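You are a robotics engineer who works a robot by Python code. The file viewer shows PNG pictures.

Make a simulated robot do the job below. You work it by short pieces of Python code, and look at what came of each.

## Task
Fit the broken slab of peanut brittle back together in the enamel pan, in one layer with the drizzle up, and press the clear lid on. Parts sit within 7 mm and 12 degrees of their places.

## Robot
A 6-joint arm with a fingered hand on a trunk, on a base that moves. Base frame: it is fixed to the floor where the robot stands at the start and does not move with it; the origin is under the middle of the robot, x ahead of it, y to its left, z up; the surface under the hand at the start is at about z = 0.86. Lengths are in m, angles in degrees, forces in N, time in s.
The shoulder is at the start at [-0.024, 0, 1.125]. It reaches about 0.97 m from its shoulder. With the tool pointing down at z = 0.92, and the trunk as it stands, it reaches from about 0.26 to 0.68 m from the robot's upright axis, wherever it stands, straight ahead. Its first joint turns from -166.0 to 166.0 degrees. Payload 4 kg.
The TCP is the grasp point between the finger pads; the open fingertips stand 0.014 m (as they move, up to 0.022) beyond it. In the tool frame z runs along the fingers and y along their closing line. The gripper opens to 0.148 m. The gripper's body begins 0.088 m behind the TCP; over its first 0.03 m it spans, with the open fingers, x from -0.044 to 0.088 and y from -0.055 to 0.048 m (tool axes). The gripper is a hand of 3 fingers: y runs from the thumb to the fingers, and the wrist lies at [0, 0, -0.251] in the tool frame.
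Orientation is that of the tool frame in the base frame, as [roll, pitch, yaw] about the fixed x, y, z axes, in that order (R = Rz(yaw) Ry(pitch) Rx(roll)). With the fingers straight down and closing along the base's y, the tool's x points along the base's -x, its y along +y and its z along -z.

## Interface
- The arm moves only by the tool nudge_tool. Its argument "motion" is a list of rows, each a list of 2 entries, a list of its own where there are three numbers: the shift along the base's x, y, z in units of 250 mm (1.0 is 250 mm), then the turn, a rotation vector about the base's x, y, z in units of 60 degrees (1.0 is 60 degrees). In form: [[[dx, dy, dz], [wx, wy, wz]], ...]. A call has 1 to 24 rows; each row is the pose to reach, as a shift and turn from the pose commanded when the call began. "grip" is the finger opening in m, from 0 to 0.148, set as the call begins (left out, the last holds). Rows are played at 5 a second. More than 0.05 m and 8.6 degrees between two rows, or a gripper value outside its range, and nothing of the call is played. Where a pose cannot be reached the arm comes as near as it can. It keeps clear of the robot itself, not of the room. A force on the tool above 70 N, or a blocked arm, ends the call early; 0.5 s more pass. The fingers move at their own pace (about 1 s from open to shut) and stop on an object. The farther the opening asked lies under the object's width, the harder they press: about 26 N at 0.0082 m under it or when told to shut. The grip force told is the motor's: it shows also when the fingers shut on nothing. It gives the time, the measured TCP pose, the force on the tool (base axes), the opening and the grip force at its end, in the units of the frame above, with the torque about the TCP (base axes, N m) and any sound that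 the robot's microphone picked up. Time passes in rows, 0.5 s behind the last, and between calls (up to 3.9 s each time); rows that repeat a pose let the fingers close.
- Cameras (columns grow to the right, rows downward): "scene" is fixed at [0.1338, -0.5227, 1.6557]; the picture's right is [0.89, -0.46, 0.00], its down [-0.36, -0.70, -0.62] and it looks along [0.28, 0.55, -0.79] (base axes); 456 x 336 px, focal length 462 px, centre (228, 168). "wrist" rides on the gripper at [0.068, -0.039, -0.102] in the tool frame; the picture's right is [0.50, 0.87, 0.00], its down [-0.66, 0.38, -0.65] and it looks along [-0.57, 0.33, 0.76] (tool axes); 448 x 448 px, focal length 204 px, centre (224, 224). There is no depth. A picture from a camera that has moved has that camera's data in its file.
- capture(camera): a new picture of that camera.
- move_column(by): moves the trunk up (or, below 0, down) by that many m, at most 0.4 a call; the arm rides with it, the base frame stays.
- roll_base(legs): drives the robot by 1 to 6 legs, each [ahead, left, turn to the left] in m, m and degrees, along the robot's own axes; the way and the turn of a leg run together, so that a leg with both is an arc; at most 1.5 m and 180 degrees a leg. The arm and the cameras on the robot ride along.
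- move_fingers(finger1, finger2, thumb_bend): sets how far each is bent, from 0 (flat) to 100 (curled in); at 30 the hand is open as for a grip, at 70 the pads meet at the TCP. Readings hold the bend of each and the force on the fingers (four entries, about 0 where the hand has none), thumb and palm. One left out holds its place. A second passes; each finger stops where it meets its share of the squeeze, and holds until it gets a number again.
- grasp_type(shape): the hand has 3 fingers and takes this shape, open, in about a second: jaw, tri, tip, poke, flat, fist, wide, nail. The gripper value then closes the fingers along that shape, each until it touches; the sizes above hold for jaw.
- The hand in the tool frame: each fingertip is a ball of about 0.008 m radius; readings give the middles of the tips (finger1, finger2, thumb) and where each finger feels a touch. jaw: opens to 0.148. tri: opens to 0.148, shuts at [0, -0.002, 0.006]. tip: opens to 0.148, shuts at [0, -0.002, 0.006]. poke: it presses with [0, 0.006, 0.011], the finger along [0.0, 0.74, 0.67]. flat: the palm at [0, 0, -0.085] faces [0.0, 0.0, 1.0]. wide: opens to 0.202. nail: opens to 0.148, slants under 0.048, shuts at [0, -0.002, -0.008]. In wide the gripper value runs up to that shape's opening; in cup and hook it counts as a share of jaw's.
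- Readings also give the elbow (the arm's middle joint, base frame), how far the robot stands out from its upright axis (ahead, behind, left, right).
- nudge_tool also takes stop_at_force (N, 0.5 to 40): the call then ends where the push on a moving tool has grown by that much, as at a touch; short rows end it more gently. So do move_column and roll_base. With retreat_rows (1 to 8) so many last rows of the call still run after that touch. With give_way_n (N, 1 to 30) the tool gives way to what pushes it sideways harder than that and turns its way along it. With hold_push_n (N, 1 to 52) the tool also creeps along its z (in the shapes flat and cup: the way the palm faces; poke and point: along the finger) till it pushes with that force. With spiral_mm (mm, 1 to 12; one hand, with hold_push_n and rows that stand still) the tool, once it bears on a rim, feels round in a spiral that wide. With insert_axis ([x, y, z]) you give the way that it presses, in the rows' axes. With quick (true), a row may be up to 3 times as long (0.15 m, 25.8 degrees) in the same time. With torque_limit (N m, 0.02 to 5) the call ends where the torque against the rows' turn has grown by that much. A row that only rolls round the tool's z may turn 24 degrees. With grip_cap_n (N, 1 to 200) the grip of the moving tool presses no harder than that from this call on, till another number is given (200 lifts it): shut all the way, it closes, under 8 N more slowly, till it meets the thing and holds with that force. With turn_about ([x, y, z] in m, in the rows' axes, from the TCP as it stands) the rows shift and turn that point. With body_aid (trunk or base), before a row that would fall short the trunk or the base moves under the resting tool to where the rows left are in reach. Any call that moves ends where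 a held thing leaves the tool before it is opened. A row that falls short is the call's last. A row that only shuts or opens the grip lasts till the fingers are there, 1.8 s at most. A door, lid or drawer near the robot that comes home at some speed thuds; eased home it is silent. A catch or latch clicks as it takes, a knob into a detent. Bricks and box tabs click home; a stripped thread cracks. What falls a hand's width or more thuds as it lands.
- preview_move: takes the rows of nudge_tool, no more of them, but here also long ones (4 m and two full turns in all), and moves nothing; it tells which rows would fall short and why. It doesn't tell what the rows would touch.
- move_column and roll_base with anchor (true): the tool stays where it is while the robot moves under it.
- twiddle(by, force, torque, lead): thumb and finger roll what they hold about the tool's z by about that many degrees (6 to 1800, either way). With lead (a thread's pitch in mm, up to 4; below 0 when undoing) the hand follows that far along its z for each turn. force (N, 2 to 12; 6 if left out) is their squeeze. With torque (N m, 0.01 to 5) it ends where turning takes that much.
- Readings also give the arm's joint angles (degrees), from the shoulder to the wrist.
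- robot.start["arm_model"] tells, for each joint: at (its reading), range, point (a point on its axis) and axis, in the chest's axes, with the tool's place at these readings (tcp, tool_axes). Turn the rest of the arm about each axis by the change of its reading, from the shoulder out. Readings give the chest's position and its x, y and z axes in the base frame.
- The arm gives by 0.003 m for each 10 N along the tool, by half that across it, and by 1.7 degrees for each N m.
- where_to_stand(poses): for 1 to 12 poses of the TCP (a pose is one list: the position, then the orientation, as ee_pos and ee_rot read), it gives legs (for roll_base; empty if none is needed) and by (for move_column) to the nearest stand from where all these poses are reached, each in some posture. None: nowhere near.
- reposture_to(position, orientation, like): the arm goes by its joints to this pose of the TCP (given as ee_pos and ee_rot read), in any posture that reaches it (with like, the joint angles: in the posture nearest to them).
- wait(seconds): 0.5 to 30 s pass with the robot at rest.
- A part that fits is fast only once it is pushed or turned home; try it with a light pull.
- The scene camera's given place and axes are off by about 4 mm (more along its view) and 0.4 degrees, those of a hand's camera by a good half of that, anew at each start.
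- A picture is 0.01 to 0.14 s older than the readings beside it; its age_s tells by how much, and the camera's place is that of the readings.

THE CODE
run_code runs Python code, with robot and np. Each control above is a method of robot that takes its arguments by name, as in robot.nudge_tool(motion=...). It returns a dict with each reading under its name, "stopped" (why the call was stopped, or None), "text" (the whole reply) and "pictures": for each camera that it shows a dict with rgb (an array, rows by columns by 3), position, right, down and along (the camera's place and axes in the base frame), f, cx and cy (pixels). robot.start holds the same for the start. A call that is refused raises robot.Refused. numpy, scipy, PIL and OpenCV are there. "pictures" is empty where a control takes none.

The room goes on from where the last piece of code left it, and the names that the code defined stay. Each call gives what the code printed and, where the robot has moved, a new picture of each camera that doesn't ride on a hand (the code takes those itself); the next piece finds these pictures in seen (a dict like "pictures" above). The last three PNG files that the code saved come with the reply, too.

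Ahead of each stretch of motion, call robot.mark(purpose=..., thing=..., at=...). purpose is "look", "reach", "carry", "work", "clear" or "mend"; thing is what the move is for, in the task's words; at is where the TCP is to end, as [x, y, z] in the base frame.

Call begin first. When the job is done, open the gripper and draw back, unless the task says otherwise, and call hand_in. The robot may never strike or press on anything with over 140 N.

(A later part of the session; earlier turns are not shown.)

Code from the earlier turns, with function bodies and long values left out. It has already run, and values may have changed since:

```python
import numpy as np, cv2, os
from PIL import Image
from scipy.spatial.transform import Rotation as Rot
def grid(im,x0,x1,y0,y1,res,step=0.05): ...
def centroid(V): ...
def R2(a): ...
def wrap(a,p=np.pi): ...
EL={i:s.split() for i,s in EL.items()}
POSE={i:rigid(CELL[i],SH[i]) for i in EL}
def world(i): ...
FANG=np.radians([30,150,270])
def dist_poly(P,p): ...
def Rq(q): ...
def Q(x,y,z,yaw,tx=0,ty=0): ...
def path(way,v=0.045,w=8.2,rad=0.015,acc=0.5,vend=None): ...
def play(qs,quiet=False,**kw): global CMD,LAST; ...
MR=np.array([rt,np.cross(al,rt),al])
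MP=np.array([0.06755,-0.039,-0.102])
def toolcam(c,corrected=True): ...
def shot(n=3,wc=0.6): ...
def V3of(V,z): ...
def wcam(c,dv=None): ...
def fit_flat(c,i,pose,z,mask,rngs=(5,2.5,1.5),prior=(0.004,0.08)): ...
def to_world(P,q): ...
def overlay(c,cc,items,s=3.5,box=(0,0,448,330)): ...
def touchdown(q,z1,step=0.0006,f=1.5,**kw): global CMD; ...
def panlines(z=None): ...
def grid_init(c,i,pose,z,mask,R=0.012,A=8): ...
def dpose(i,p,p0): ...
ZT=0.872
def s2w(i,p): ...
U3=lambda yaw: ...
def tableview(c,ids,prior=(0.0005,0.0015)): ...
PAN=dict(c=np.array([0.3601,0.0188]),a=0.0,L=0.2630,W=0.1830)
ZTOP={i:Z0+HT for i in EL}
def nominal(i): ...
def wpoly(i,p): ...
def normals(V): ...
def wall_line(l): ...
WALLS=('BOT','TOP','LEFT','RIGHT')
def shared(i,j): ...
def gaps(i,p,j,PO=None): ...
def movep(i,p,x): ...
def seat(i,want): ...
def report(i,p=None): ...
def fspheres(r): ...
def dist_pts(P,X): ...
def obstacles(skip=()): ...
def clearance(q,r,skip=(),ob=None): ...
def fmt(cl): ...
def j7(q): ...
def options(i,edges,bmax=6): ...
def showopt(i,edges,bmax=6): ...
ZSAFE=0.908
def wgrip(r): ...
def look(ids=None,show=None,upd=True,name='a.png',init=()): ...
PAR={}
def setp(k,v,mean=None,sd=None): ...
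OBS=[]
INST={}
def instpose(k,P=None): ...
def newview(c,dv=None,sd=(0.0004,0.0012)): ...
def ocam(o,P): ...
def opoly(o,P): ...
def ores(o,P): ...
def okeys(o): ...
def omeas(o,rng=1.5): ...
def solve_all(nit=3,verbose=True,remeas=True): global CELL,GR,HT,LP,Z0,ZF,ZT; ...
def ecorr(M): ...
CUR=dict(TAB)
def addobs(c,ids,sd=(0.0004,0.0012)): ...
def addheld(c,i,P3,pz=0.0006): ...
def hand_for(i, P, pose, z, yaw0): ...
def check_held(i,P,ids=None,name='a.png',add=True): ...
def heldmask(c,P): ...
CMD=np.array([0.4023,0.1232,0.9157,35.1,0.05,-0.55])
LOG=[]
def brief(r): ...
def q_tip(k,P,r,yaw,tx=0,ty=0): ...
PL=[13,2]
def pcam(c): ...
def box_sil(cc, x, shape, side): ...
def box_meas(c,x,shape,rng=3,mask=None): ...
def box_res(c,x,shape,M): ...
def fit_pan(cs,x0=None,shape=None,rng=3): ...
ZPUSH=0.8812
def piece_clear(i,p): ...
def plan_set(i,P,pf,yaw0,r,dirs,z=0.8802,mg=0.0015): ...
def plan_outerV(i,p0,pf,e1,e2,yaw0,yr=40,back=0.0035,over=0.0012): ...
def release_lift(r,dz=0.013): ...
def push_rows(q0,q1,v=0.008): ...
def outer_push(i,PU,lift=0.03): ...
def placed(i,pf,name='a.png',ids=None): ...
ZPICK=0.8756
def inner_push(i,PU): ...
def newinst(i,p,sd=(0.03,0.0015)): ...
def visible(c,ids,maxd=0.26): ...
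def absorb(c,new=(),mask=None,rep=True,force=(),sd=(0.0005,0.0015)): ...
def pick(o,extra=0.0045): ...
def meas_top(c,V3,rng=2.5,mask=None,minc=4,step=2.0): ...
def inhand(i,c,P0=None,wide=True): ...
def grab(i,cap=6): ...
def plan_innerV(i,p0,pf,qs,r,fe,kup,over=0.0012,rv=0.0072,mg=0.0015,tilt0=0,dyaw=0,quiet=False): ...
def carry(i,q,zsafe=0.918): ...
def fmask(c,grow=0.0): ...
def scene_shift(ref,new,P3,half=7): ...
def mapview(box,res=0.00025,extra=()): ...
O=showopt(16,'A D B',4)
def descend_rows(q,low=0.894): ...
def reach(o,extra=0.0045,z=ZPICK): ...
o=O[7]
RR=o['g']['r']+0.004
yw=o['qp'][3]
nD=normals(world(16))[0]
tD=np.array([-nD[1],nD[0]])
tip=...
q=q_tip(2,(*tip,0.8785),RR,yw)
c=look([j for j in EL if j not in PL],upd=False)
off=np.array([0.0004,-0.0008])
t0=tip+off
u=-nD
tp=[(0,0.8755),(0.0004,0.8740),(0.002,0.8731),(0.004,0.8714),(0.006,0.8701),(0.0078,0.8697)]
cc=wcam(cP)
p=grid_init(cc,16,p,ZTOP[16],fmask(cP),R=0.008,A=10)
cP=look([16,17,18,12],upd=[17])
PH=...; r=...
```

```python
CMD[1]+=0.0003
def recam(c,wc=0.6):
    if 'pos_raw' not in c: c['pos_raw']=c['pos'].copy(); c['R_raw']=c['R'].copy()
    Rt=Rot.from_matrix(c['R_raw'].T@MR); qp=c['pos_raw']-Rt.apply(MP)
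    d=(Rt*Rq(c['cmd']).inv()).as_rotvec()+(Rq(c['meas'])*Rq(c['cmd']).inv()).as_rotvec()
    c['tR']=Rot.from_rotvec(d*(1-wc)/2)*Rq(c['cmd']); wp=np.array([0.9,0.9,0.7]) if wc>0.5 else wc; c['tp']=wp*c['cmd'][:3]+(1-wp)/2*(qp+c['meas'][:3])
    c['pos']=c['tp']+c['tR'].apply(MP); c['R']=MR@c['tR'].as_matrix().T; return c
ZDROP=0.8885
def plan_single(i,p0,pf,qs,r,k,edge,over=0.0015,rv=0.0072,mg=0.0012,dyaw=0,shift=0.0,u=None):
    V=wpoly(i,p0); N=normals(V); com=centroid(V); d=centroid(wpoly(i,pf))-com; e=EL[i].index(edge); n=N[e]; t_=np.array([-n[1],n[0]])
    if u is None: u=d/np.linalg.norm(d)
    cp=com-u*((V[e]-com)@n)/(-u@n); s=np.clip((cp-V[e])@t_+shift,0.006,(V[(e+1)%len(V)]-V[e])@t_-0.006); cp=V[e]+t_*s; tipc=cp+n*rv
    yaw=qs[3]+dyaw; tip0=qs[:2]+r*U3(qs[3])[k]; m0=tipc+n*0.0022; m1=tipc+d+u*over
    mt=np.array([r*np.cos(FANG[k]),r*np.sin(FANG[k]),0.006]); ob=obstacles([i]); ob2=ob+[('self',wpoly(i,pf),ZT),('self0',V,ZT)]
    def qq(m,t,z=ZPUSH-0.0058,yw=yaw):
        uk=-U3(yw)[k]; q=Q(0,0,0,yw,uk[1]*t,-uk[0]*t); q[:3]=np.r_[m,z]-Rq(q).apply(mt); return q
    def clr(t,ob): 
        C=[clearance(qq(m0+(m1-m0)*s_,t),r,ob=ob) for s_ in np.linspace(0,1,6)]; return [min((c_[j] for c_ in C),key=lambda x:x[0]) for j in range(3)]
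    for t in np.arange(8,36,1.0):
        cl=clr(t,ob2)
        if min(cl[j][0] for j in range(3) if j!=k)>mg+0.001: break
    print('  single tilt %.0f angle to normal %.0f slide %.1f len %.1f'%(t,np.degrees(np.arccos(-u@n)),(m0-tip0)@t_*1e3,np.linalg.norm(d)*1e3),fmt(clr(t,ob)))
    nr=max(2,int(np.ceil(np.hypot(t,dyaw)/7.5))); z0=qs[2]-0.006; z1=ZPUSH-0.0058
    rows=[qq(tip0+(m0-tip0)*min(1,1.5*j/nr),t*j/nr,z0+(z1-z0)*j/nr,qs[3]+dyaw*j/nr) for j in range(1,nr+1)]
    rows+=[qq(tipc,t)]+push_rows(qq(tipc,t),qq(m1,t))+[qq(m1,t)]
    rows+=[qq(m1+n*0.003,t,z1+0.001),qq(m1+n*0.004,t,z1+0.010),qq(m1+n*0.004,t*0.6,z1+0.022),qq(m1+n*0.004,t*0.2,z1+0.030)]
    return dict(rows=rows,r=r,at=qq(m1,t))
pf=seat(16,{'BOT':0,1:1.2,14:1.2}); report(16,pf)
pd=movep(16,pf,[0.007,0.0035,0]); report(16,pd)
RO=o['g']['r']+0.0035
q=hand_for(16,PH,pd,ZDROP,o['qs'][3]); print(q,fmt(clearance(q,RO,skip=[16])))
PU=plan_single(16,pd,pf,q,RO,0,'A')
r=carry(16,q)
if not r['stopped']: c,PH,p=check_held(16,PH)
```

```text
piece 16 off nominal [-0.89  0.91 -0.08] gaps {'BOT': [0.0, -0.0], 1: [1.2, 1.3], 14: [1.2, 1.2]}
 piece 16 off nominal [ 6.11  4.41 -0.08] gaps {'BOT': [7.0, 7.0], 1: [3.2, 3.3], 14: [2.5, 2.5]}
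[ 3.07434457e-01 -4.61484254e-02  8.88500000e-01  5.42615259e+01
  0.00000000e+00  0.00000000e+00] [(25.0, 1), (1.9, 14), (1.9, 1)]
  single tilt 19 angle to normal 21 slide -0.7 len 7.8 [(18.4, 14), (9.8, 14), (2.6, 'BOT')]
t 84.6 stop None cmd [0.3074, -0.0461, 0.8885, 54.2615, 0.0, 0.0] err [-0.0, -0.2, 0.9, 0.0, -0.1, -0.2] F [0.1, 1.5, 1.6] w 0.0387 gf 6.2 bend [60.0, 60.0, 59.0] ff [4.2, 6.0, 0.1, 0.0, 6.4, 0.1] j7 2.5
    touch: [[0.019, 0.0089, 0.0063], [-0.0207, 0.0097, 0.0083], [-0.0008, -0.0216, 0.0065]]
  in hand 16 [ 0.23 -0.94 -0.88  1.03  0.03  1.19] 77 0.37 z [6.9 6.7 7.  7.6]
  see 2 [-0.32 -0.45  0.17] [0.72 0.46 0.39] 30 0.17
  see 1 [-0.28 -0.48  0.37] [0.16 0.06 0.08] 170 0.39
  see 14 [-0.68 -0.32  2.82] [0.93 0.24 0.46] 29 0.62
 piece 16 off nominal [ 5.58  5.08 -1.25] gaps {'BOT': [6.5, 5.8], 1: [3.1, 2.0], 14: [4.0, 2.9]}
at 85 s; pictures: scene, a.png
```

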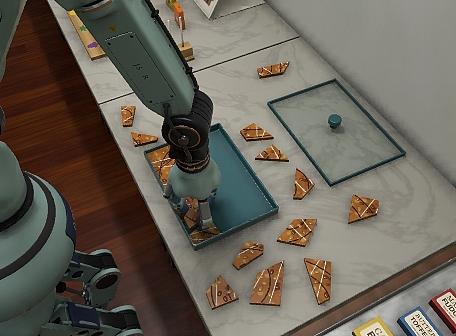

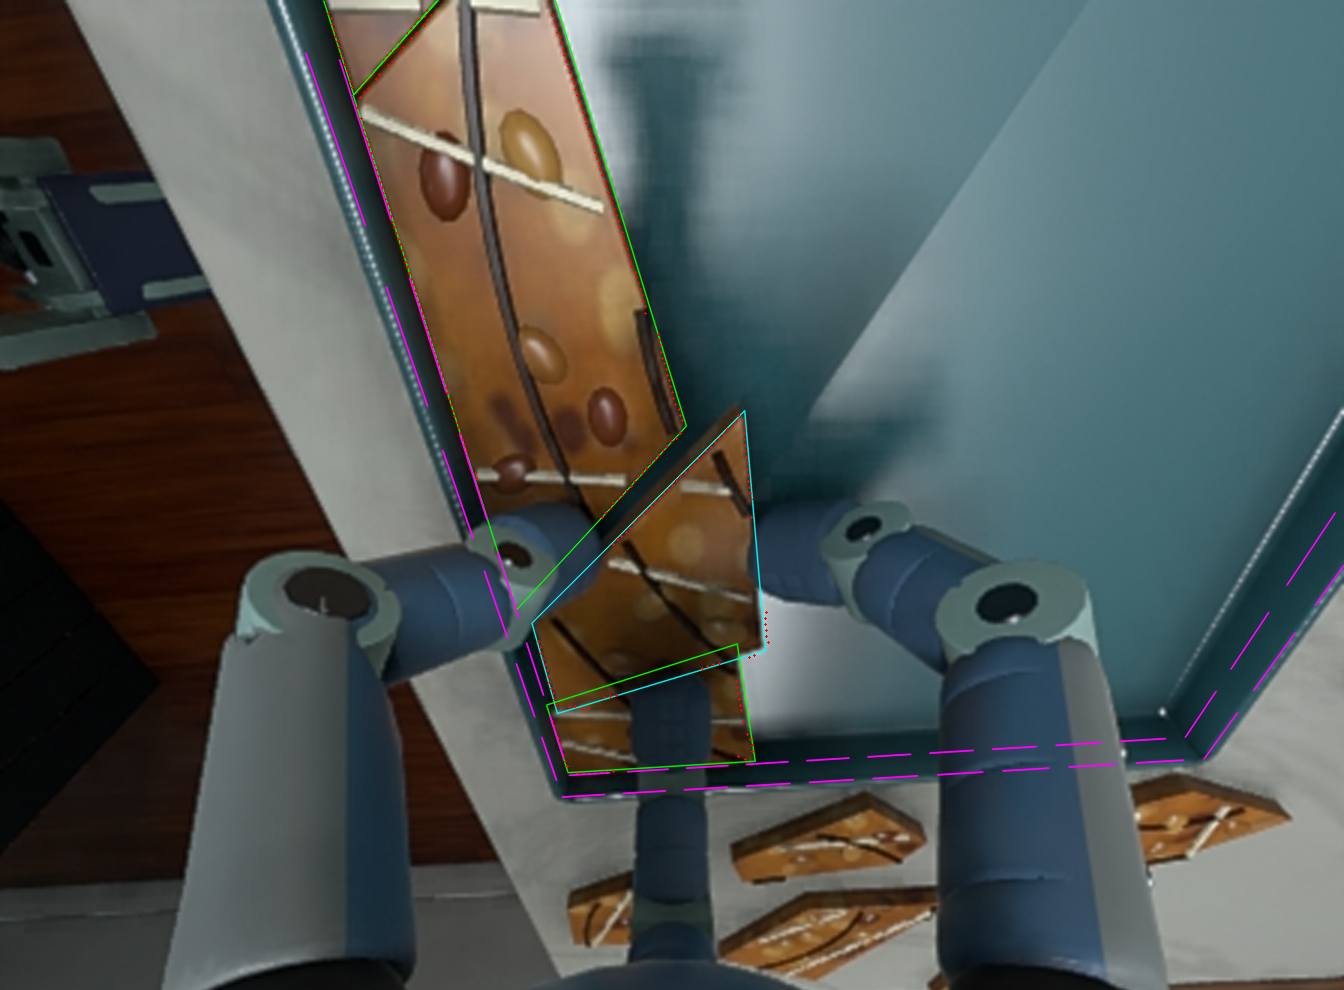

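```python
ZDROP=0.8893
def drop(i,p,r_,name='a.png'):
    q=CMD.copy(); q[2]=max(q[2],ZDROP); r=play([q],grip=wgrip(r_))
    if i not in PL: PL.append(i)
    ZTOP[i]=ZT; c=shot(3); cc=wcam(c); m=fmask(c,-0.0005)
    p1=grid_init(cc,i,p,ZT,m,R=0.004,A=6); p1,inf=fit_flat(cc,i,p1,ZT,m,rngs=(3,2,1.5)); POSE[i]=p1; CUR[i]=None
    print('  landed',dpose(i,p1,p),inf['sd'],inf['n'],inf['med']); report(i)
    Image.fromarray(overlay(c,cc,[(V3of(world(j),ZT),(0,255,0),inf['M'] if j==i else None) for j in PL]+panlines(),3)).save(name); return c
c=drop(16,p,RO)
PU=plan_single(16,POSE[16],pf,CMD.copy(),RO,0,'A')
```

```text
t 85.6 stop None cmd [0.3074, -0.0461, 0.8893, 54.2615, 0.0, 0.0] err [-1.0, -1.0, 0.4, 0.0, -0.1, -0.2] F [-0.6, 0.1, 0.0] w 0.0448 gf 0.0 bend [58.0, 58.0, 58.0] ff [0.0, 0.0, 0.1, 0.1, 0.0, 0.1] j7 2.5
  landed [-0.96  0.04  0.17] [0.29 0.15 0.13] 91 0.61
 piece 16 off nominal [ 4.62  5.11 -1.08] gaps {'BOT': [5.5, 4.9], 1: [2.4, 1.4], 14: [4.2, 3.2]}
  single tilt 19 angle to normal 33 slide 5.7 len 6.9 [(16.4, 1), (9.8, 14), (2.6, 'BOT')]
at 86 s; pictures: scene, a.png
```

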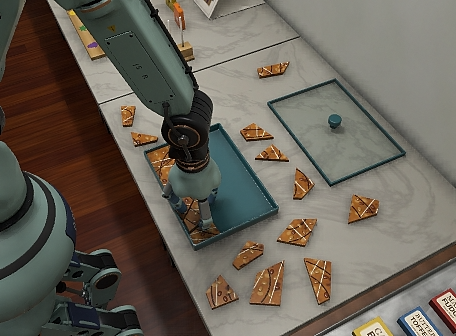

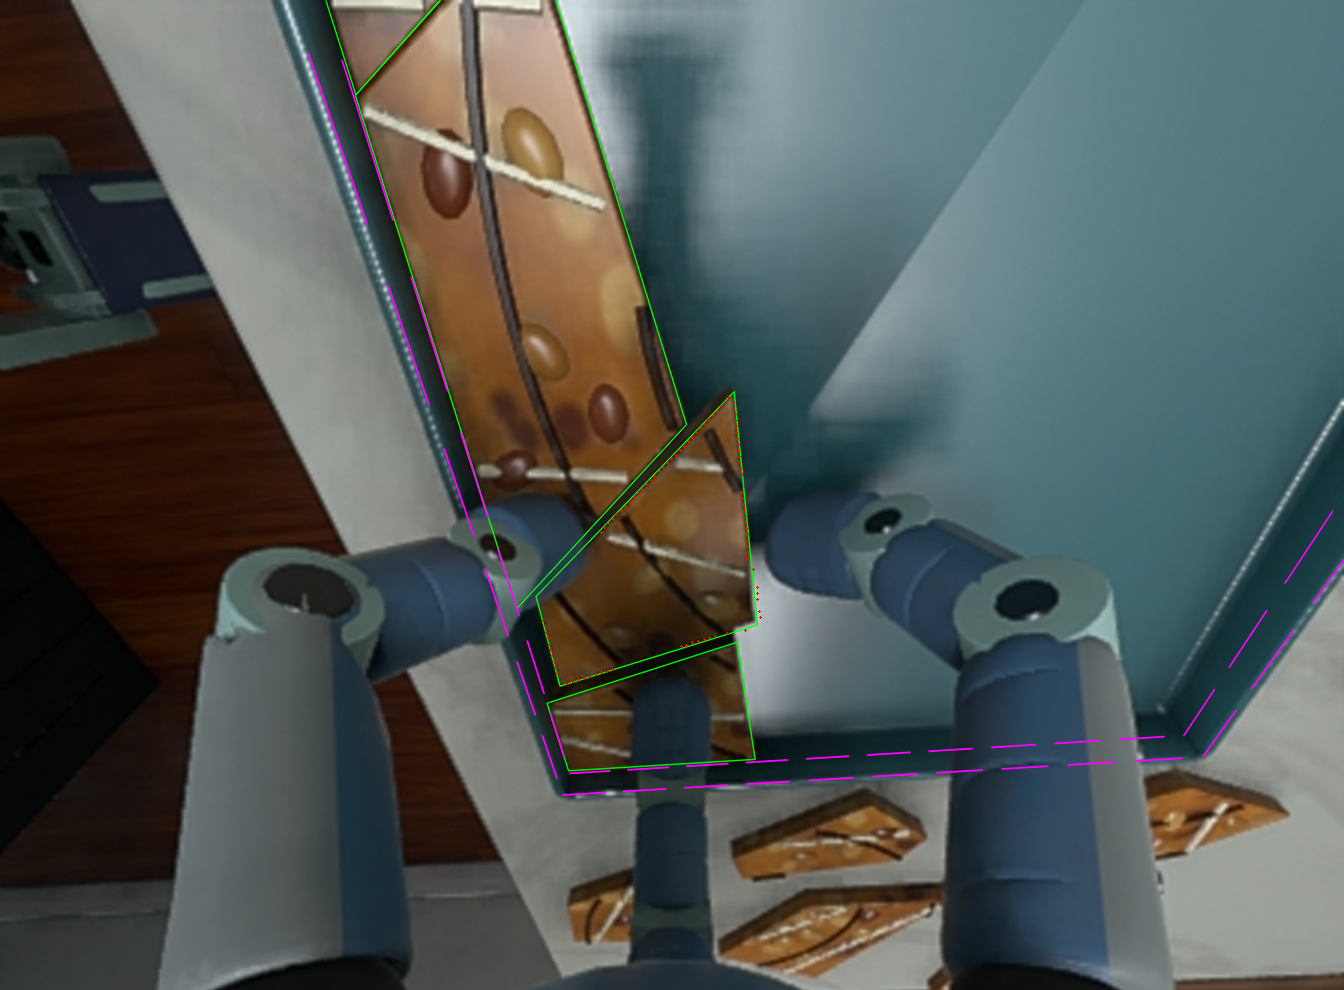

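```python
def single_push(i,PU):
    robot.mark(purpose='work',thing='brittle piece %d'%i,at=[float(x) for x in PU['at'][:3]]); return play(PU['rows'])
def absorb(c,new=(),mask=None,rep=True,sd=(0.0006,0.0015)):
    cc=wcam(c); m=fmask(c,-0.0005) if mask is None else mask; ids=[j for j in visible(c,EL) if CUR.get(j) or j in new]
    for j in new:
        p,f=fit_flat(cc,j,POSE[j],ZTOP[j],m,rngs=(3,2,1.5),prior=(0.002,0.04)); POSE[j]=p; CUR[j]=newinst(j,p)
    newview(c,sd=sd)
    for j in ids: OBS.append(dict(c=c,cam='wrist',i=j,inst=CUR[j],zk='zf' if j in PL else 'z0',type='top',mask=m,rng=2.5))
    solve_all(3); print('  view',(PAR[c['key']]*1e3).round(1))
    if rep:
        for j in ids:
            if j in PL: report(j)
r=single_push(16,PU); c=placed(16,pf); absorb(c,new=[16])
O=showopt(9,'RIGHT E A',3); O2=showopt(9,'C E RIGHT',2); _=showopt(6,'TOP F C',2)
```

```text
t 88.7 stop None cmd [0.3016, -0.0453, 0.9134, 54.2615, -1.5614, 3.4644] err [0.2, 0.3, 0.2, 0.2, -0.4, 0.0] F [0.7, 0.2, -0.2] w 0.046 gf 0.0 bend [58.0, 58.0, 57.0] ff [0.0, 0.0, 0.0, 0.0, 0.0, 0.1] j7 11.7
  see 1 [0.24 0.16 0.15] [0.13 0.05 0.09] 175 0.39 *
  see 7 [ 0.73 -0.75  0.02] [1.67 1.05 1.02] 25 0.64 
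  see 10 [ 0.75  0.32 -0.98] [1.15 0.88 0.43] 53 0.68 
  see 14 [-0.83 -0.38  0.18] [0.51 0.25 0.15] 60 0.41 *
  see 16 [ 0.52  1.05 -0.27] [0.26 0.16 0.14] 91 0.5 *
slab 262.5 181.4 g 0.46+-0.08 z0 0.8603 h 6.58 zf 0.8650 bt [-0.39  0.06] dM [-0.3  1.2 -2.8 -3.6  1.  -4.2] med 0.42 maxshape 0.20
  view [-0.1 -0.1  0.1  0.6  0.1 -0.1]
 piece 1 off nominal [-0.57  1.6  -0.04] gaps {'BOT': [0.3, 0.3], 2: [0.1, -0.0], 16: [0.7, 0.9]}
 piece 2 off nominal [-0.41  0.79  0.19] gaps {'BOT': [0.4, 0.6], 1: [-0.0, 0.1], 13: [0.1, 0.7]}
 piece 14 off nominal [-0.81  0.49  0.08] gaps {'BOT': [0.1, 0.1], 'RIGHT': [1.2, 1.2], 16: [2.0, 2.3]}
 piece 16 off nominal [-0.5   1.87 -0.25] gaps {'BOT': [0.4, 0.2], 1: [0.9, 0.7], 14: [2.3, 2.0]}
0 ['RIGHT', 'A', 'E'] b29 r35.4 mg6 com10 yaw 18->-36 pick [(27.0, 8), (34.6, 11), (10.8, 10)] place [(-6.0, 'RIGHT'), (2.4, 14), (47.2, 16)]
1 ['E', 'RIGHT', 'A'] b29 r35.4 mg6 com10 yaw 138->84 pick [(8.1, 10), (27.0, 8), (34.6, 11)] place [(47.2, 16), (-6.0, 'RIGHT'), (2.4, 14)]
2 ['RIGHT', 'A', 'E'] b27 r35.4 mg7 com10 yaw 21->-33 pick [(26.5, 8), (37.3, 11), (11.6, 10)] place [(-6.0, 'RIGHT'), (2.4, 14), (45.9, 16)]
3 ['E', 'RIGHT', 'A'] b27 r35.4 mg7 com10 yaw 141->87 pick [(8.7, 10), (26.5, 8), (37.3, 11)] place [(45.9, 16), (-6.0, 'RIGHT'), (2.4, 14)]
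4 ['RIGHT', 'A', 'E'] b30 r35.4 mg8 com11 yaw 24->-30 pick [(26.1, 8), (40.1, 11), (12.4, 10)] place [(-6.1, 'RIGHT'), (2.4, 14), (44.6, 16)]
5 ['E', 'RIGHT', 'A'] b30 r35.4 mg8 com11 yaw 144->90 pick [(9.4, 10), (26.1, 8), (40.1, 11)] place [(44.6, 16), (-6.1, 'RIGHT'), (2.4, 14)]
0 ['RIGHT', 'E', 'C'] b37 r37.1 mg21 com13 yaw -36->-90 pick [(38.9, 8), (7.0, 11), (11.8, 10)] place [(-6.1, 'RIGHT'), (19.2, 16), (21.0, 'RIGHT')]
1 ['C', 'RIGHT', 'E'] b37 r37.1 mg21 com13 yaw 84->30 pick [(10.1, 10), (38.9, 8), (9.4, 11)] place [(21.0, 'RIGHT'), (-6.1, 'RIGHT'), (19.2, 16)]
2 ['E', 'C', 'RIGHT'] b37 r37.1 mg21 com13 yaw 204->150 pick [(7.0, 11), (10.1, 10), (43.5, 8)] place [(19.2, 16), (21.0, 'RIGHT'), (-6.1, 'RIGHT')]
0 ['TOP', 'C', 'F'] b15 r30.9 mg14 com9 yaw 60->15 pick [(102.5, 5), (100.3, 7), (52.8, 7)] place [(-4.6, 'TOP'), (-0.1, 'RIGHT'), (25.4, 'TOP')]
1 ['F', 'TOP', 'C'] b15 r30.9 mg14 com9 yaw 180->135 pick [(46.7, 7), (102.5, 5), (100.3, 7)] place [(25.4, 'TOP'), (-4.6, 'TOP'), (0.4, 'RIGHT')]
2 ['TOP', 'C', 'F'] b16 r31.0 mg13 com10 yaw 63->18 pick [(100.5, 5), (101.5, 7), (51.2, 7)] place [(-4.6, 'TOP'), (-0.8, 'RIGHT'), (27.6, 'TOP')]
3 ['F', 'TOP', 'C'] b16 r31.0 mg13 com10 yaw 183->138 pick [(44.7, 7), (100.5, 5), (101.5, 7)] place [(27.6, 'TOP'), (-4.6, 'TOP'), (-0.6, 'RIGHT')]
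at 89 s; pictures: scene, a.png
```

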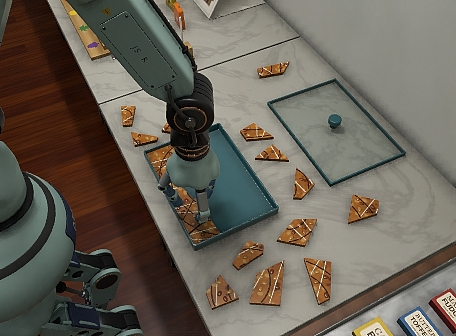

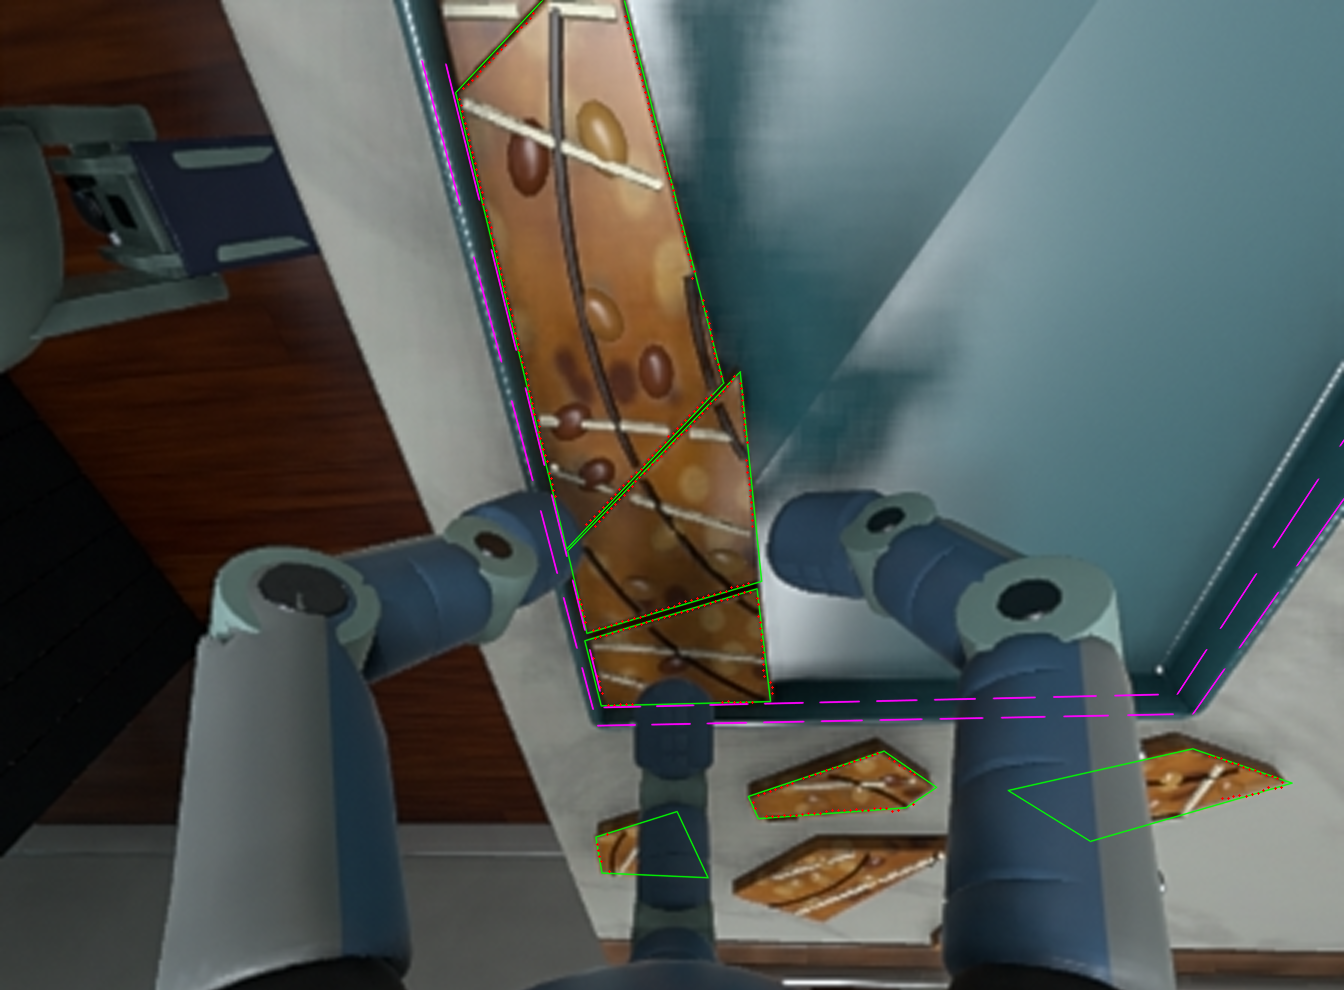

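```python
PAN.update(c=np.array([0.36005,0.0194]),a=-0.001,L=0.2620,W=0.1820)
def pick(o,extra=0.0045,hover=True):
    i=o['i']; rest=[j for j in EL if j not in PL]
    r=reach(o,extra=extra,z=0.888 if hover else ZPICK)
    if r['stopped']: return None
    if hover:
        cP=look(rest,upd=False); p,f=fit_flat(wcam(cP),i,POSE[i],ZTOP[i],fmask(cP,-0.0005),rngs=(4,2.5,1.5)); absorb(cP,rep=False)
        p,f=fit_flat(wcam(cP),i,POSE[i],ZTOP[i],fmask(cP,-0.0005),rngs=(4,2.5,1.5))
        c_=R2(p[0])@o['g']['c']+p[1]; yw_=CMD[3]+wrap(np.degrees(p[0])+o['g']['ps']+30-CMD[3],120); q=Q(*c_,ZPICK,yw_); print('  trim',((q-CMD)[:2]*1e3).round(1),round(yw_-CMD[3],1))
        r=play([q+[0,0,0.008,0,0,0],q+[0,0,0.003,0,0,0],q]); POSE[i]=p
    else:
        cP=look(rest,upd=False); p,f=fit_flat(wcam(cP),i,POSE[i],ZTOP[i],fmask(cP,-0.0005),rngs=(4,2.5,1.5))
        if np.abs(dpose(i,p,POSE[i])).max()<1.3: absorb(cP,rep=False)
        POSE[i]=p
    if max(r['finger forces'])>2.0: print('finger presses on something'); return None
    r=grab(i); cG=shot(2); P,inf=inhand(i,cG)
    Image.fromarray(overlay(cG,toolcam(cG),[(P,(0,255,255),inf['M'])],4,(100,80,350,280))).save('b.png'); return P
O=options(9,'RIGHT E A',3); o=min([x for x in O if x['fe'][0]=='E'],key=lambda x:x['g']['beta']+abs(x['g']['mg']-0.008)*1000); print(o['fe'],o['qp'],o['g']['beta'],o['g']['mg'])
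PH=pick(o)
```

```text
['E', 'RIGHT', 'A'] [  0.3484471   -0.24490827   0.8756     140.6262499    0.
   0.        ] 26.999999999999996 0.007245511810275361
t 91.9 stop None cmd [0.3484, -0.2449, 0.888, 140.6262, 0.0, 0.0] err [-0.2, 0.4, -0.7, 0.1, -0.0, -0.2] F [0.0, -0.5, 0.1] w 0.0638 gf 0.1 bend [53.0, 53.0, 53.0] ff [0.1, 0.1, 0.0, 0.1, 0.0, 0.0] j7 -101.3
  see 7 [-0.18 -0.23  0.68] [1.23 0.5  0.46] 31 0.49 
  see 8 [0.45 0.25 0.05] [0.46 0.27 0.34] 52 0.63 *
  see 9 [-0.2  -0.63  0.14] [0.26 0.12 0.14] 123 0.91 *
  see 10 [ 0.39 -0.2  -0.21] [1.01 0.17 0.38] 34 0.36 
  see 11 [-0.01 -0.25 -0.05] [0.16 0.06 0.05] 119 0.26 *
slab 262.5 181.3 g 0.45+-0.08 z0 0.8603 h 6.54 zf 0.8650 bt [-0.39  0.04] dM [-0.2  1.2 -2.8 -3.7  1.  -4.2] med 0.42 maxshape 0.58
  view [ 0.   0.1 -0.1  0.1 -0.3  0.3]
  trim [-0.5 -0.5] -0.4
t 92.8 stop None cmd [0.3479, -0.2454, 0.8756, 140.2653, 0.0, 0.0] err [-0.0, -0.1, 1.4, -0.2, 0.0, -0.1] F [0.2, 0.2, -0.3] w 0.0639 gf 0.1 bend [53.0, 53.0, 53.0] ff [0.1, 0.1, 0.1, 0.1, 0.0, 0.0] j7 -101.0
t 93.7 stop None cmd [0.3479, -0.2454, 0.8756, 140.2653, 0.0, 0.0] err [-0.1, -0.1, 1.6, -0.2, 0.0, -0.1] F [0.2, 0.3, -0.4] w 0.0544 gf 5.7 bend [56.0, 55.0, 55.0] ff [4.5, 4.5, 0.0, 0.0, 4.2, 0.0] j7 -101.0
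    touch: [[0.0238, 0.0173, 0.0056], [-0.0253, 0.0166, 0.0067], [0.0012, -0.0291, 0.0063]]
[[0.0291, 0.0172, 0.0059], [-0.0312, 0.0166, 0.0068], [0.0007, -0.0351, 0.0057]]
  in hand 9 [ 2.83  0.28 -0.02 -0.75  0.83 -1.34] 108 0.67 z [7.4 8.1 8.8 7.6]
at 94 s; pictures: scene, a.png, b.png
```

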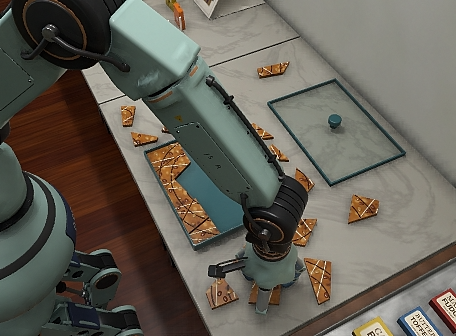

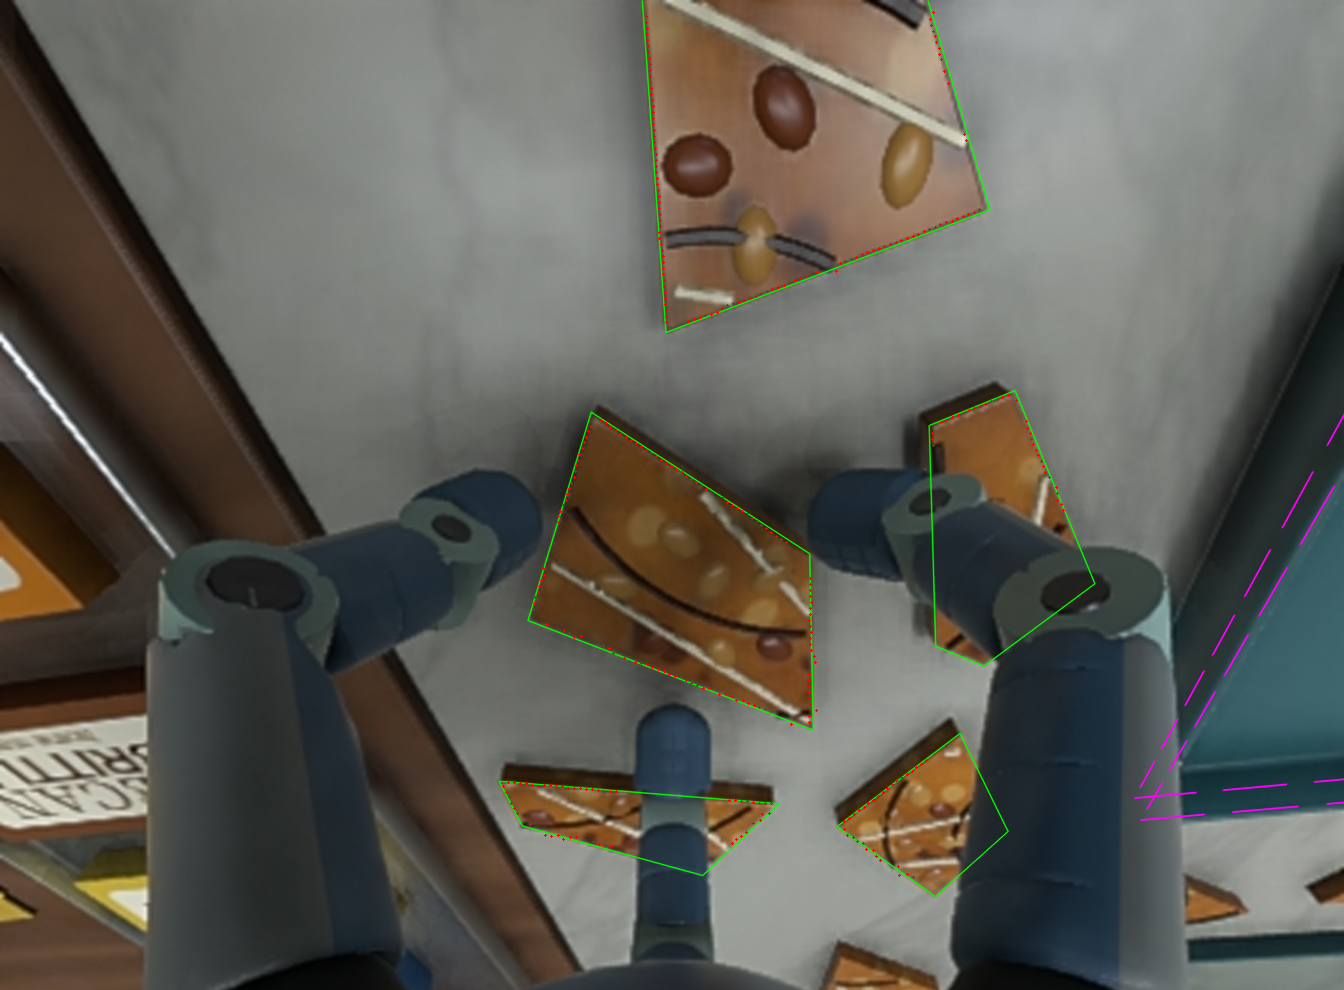

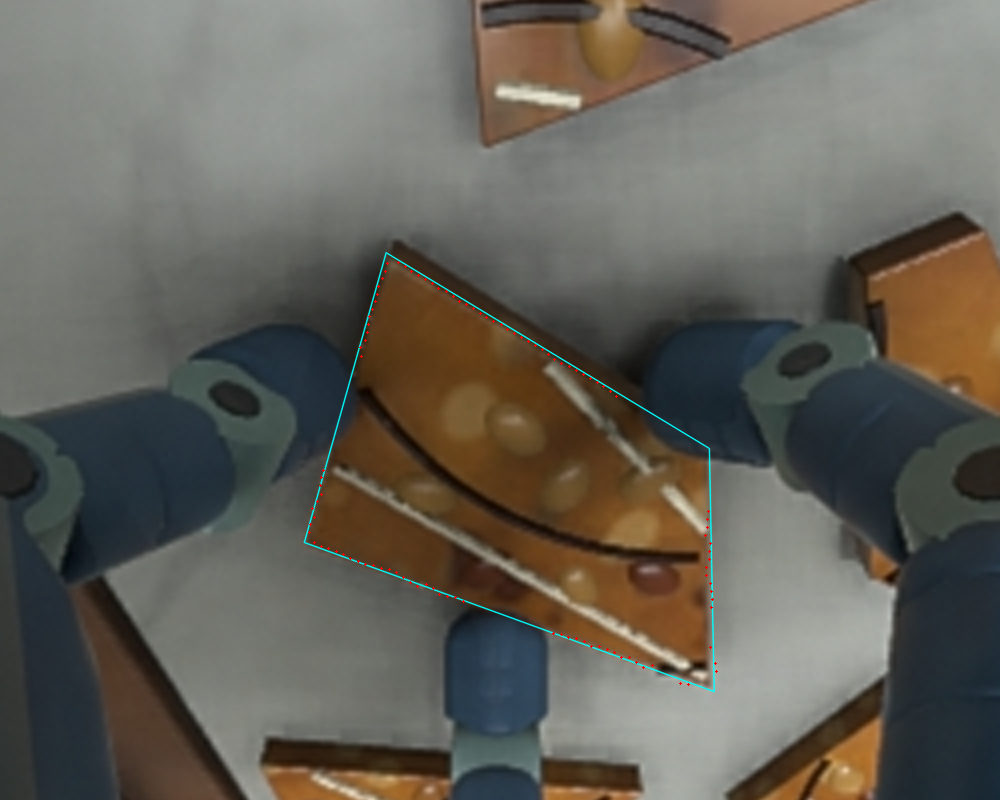

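```python
RO=o['g']['r']+0.003
pf=seat(9,{'RIGHT':0,14:0}); report(9,pf)
S_=plan_set(9,PH,pf,o['qs'][3],RO,range(40,85,5),z=0.8805); print([(round(s*1e3),a) for s,a,_,_ in S_])
s,a,pS,qS=S_[0]
PU=plan_outerV(9,pS,pf,'C','E',qS[3])
qS[2]=0.8806
r=carry(9,qS)
if not r['stopped']: c,PH,p=check_held(9,PH,add=False)
```

```text
piece 9 off nominal [-1.64 -0.2   0.  ] gaps {'RIGHT': [-0.0, 0.0], 14: [0.0, -0.0], 16: [-0.4, -0.3]}
[(33, 55), (36, 50), (36, 60), (39, 45), (41, 65), (48, 70), (60, 75)]
  outerV yaw 98 r 22 fingers (1, 2) miss 1.5 between 11.7 mg 11.0 clear 19.1 len 33.0
t 96.8 stop None cmd [0.3711, -0.0586, 0.8806, 85.6041, 0.0, 0.0] err [0.1, -0.1, 0.3, -0.1, -0.1, 0.1] F [0.0, -0.3, -1.0] w 0.0542 gf 5.6 bend [56.0, 55.0, 55.0] ff [4.6, 4.6, 0.1, 0.0, 4.1, 0.1] j7 -23.7
    touch: [[0.0235, 0.0167, 0.0062], [-0.0246, 0.0175, 0.0059], [0.0008, -0.0298, 0.0069]]
  in hand 9 [-0.07 -0.15 -0.02 -1.76  1.91  0.34] 107 0.37 z [6.6 8.4 9.9 6.9]
  see 1 [-0.19 -0.52  0.09] [0.12 0.06 0.07] 135 0.27
  see 14 [ 0.16 -0.38  0.08] [0.77 0.12 0.26] 29 0.29
  see 16 [-0.03 -0.05  0.33] [0.11 0.06 0.07] 138 0.45
 piece 9 off nominal [17.2  26.74 -0.38] gaps {'RIGHT': [27.2, 26.6], 14: [21.4, 21.1], 16: [21.0, 20.9]}
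at 97 s; pictures: scene, a.png
```

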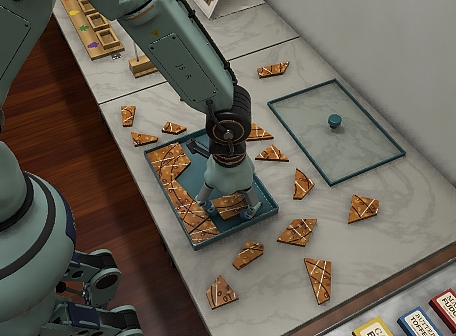

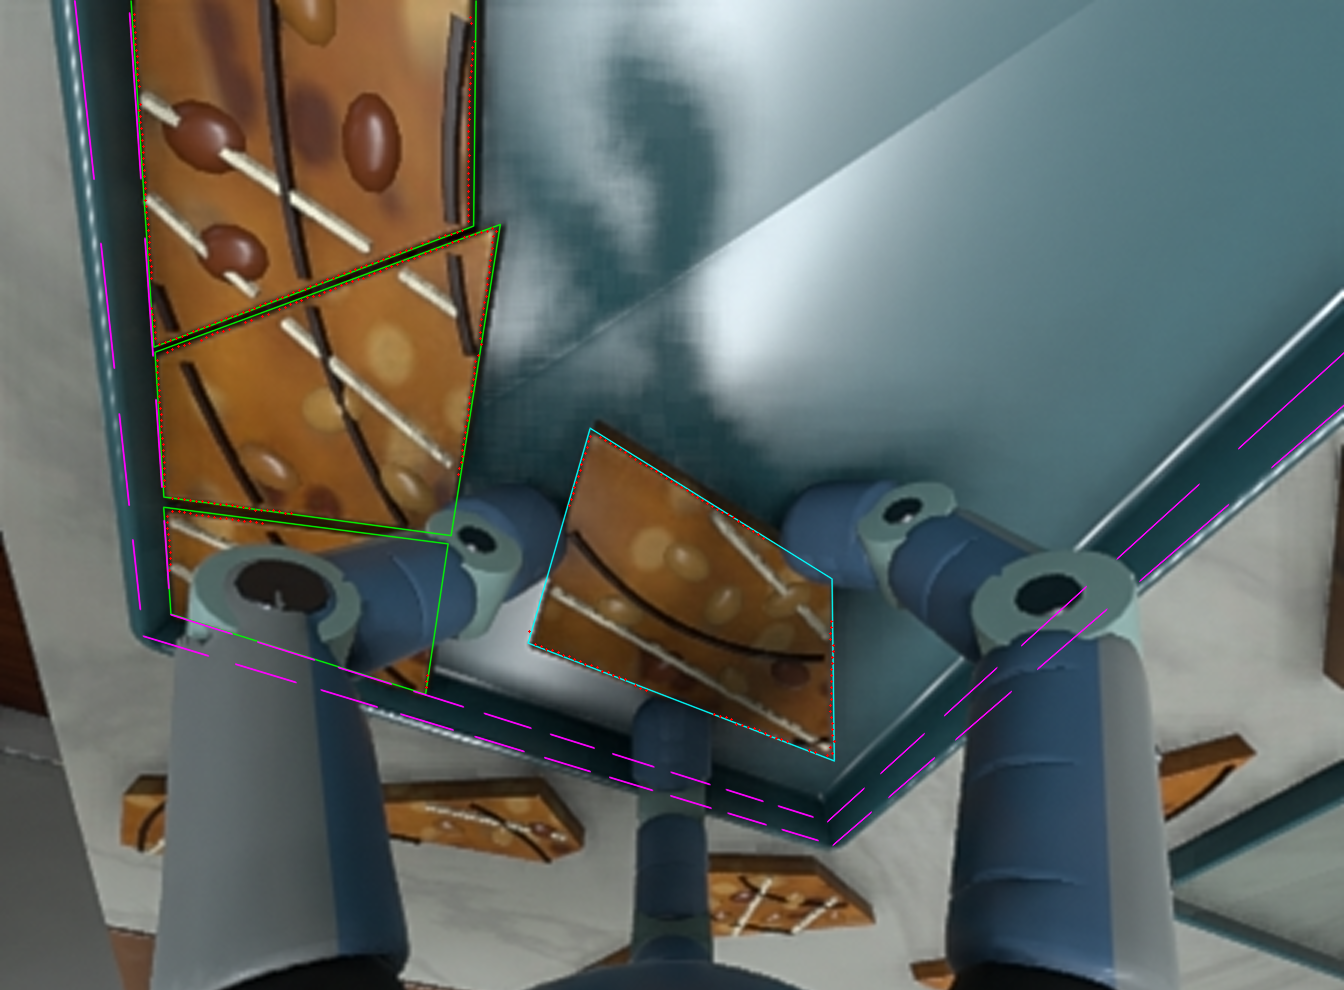

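```python
r=release_lift(RO); PL.append(9); ZTOP[9]=ZT; POSE[9]=p; c=look([9],upd=False,init=[9],name='b.png')
PU=plan_outerV(9,POSE[9],pf,'C','E',CMD[3],over=0.002)
r=outer_push(9,PU); c=placed(9,pf); absorb(c,new=[9])
```

```text
t 98.4 stop None cmd [0.3711, -0.0586, 0.8936, 85.6041, 0.0, 0.0] err [0.4, -0.3, 0.7, -0.1, -0.1, 0.1] F [-0.5, -0.4, 0.0] w 0.0611 gf 0.0 bend [54.0, 53.0, 53.0] ff [0.0, 0.1, 0.0, 0.0, 0.1, 0.0] j7 -23.5
  see 9 [ 0.65 -0.26 -0.2 ] [0.22 0.16 0.09] 110 0.65 *
  outerV yaw 94 r 20 fingers (1, 2) miss 1.6 between 12.7 mg 12.4 clear 18.3 len 33.0
t 100.9 stop stopped in row 11: the held thing left the tool; the commanded pose is now the measured one cmd [0.3839, -0.0496, 0.9112, 93.6041, 0.0, 0.0] err [-2.4, -2.4, -30.6, -0.0, 0.1, 0.0] F [0.0, -0.1, 0.2] w 0.0228 gf 0.1 bend [63.0, 64.0, 64.0] ff [0.1, 0.1, 0.0, 0.1, 0.0, 0.0] j7 -30.9
  see 1 [-1.59 -1.1   0.05] [0.18 0.17 0.17] 54 0.34 *
  see 9 [-6.04  4.28  7.18] [0.65 0.34 0.31] 24 0.54 
  see 16 [-1.61 -1.28  0.29] [0.13 0.07 0.08] 103 0.32 *
slab 262.4 181.2 g 0.44+-0.07 z0 0.8603 h 6.54 zf 0.8650 bt [-0.39  0.03] dM [-0.3  1.1 -2.8 -3.9  1.  -4.2] med 0.42 maxshape 0.10
  view [ 0.1 -0.2 -0.4  0.1 -0.2 -0.5]
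 piece 1 off nominal [-0.59  1.22 -0.02] gaps {'BOT': [0.3, 0.2], 2: [0.1, -0.1], 16: [0.8, 0.9]}
 piece 9 off nominal [-7.53  4.25  7.19] gaps {'RIGHT': [0.4, 11.5], 14: [-8.4, -2.6], 16: [-9.9, -8.9]}
 piece 16 off nominal [-0.44  1.45 -0.07] gaps {'BOT': [0.4, 0.4], 1: [0.9, 0.8], 9: [-9.0, -10.0], 14: [2.2, 2.1]}
at 101 s; pictures: scene, b.png, a.png
```

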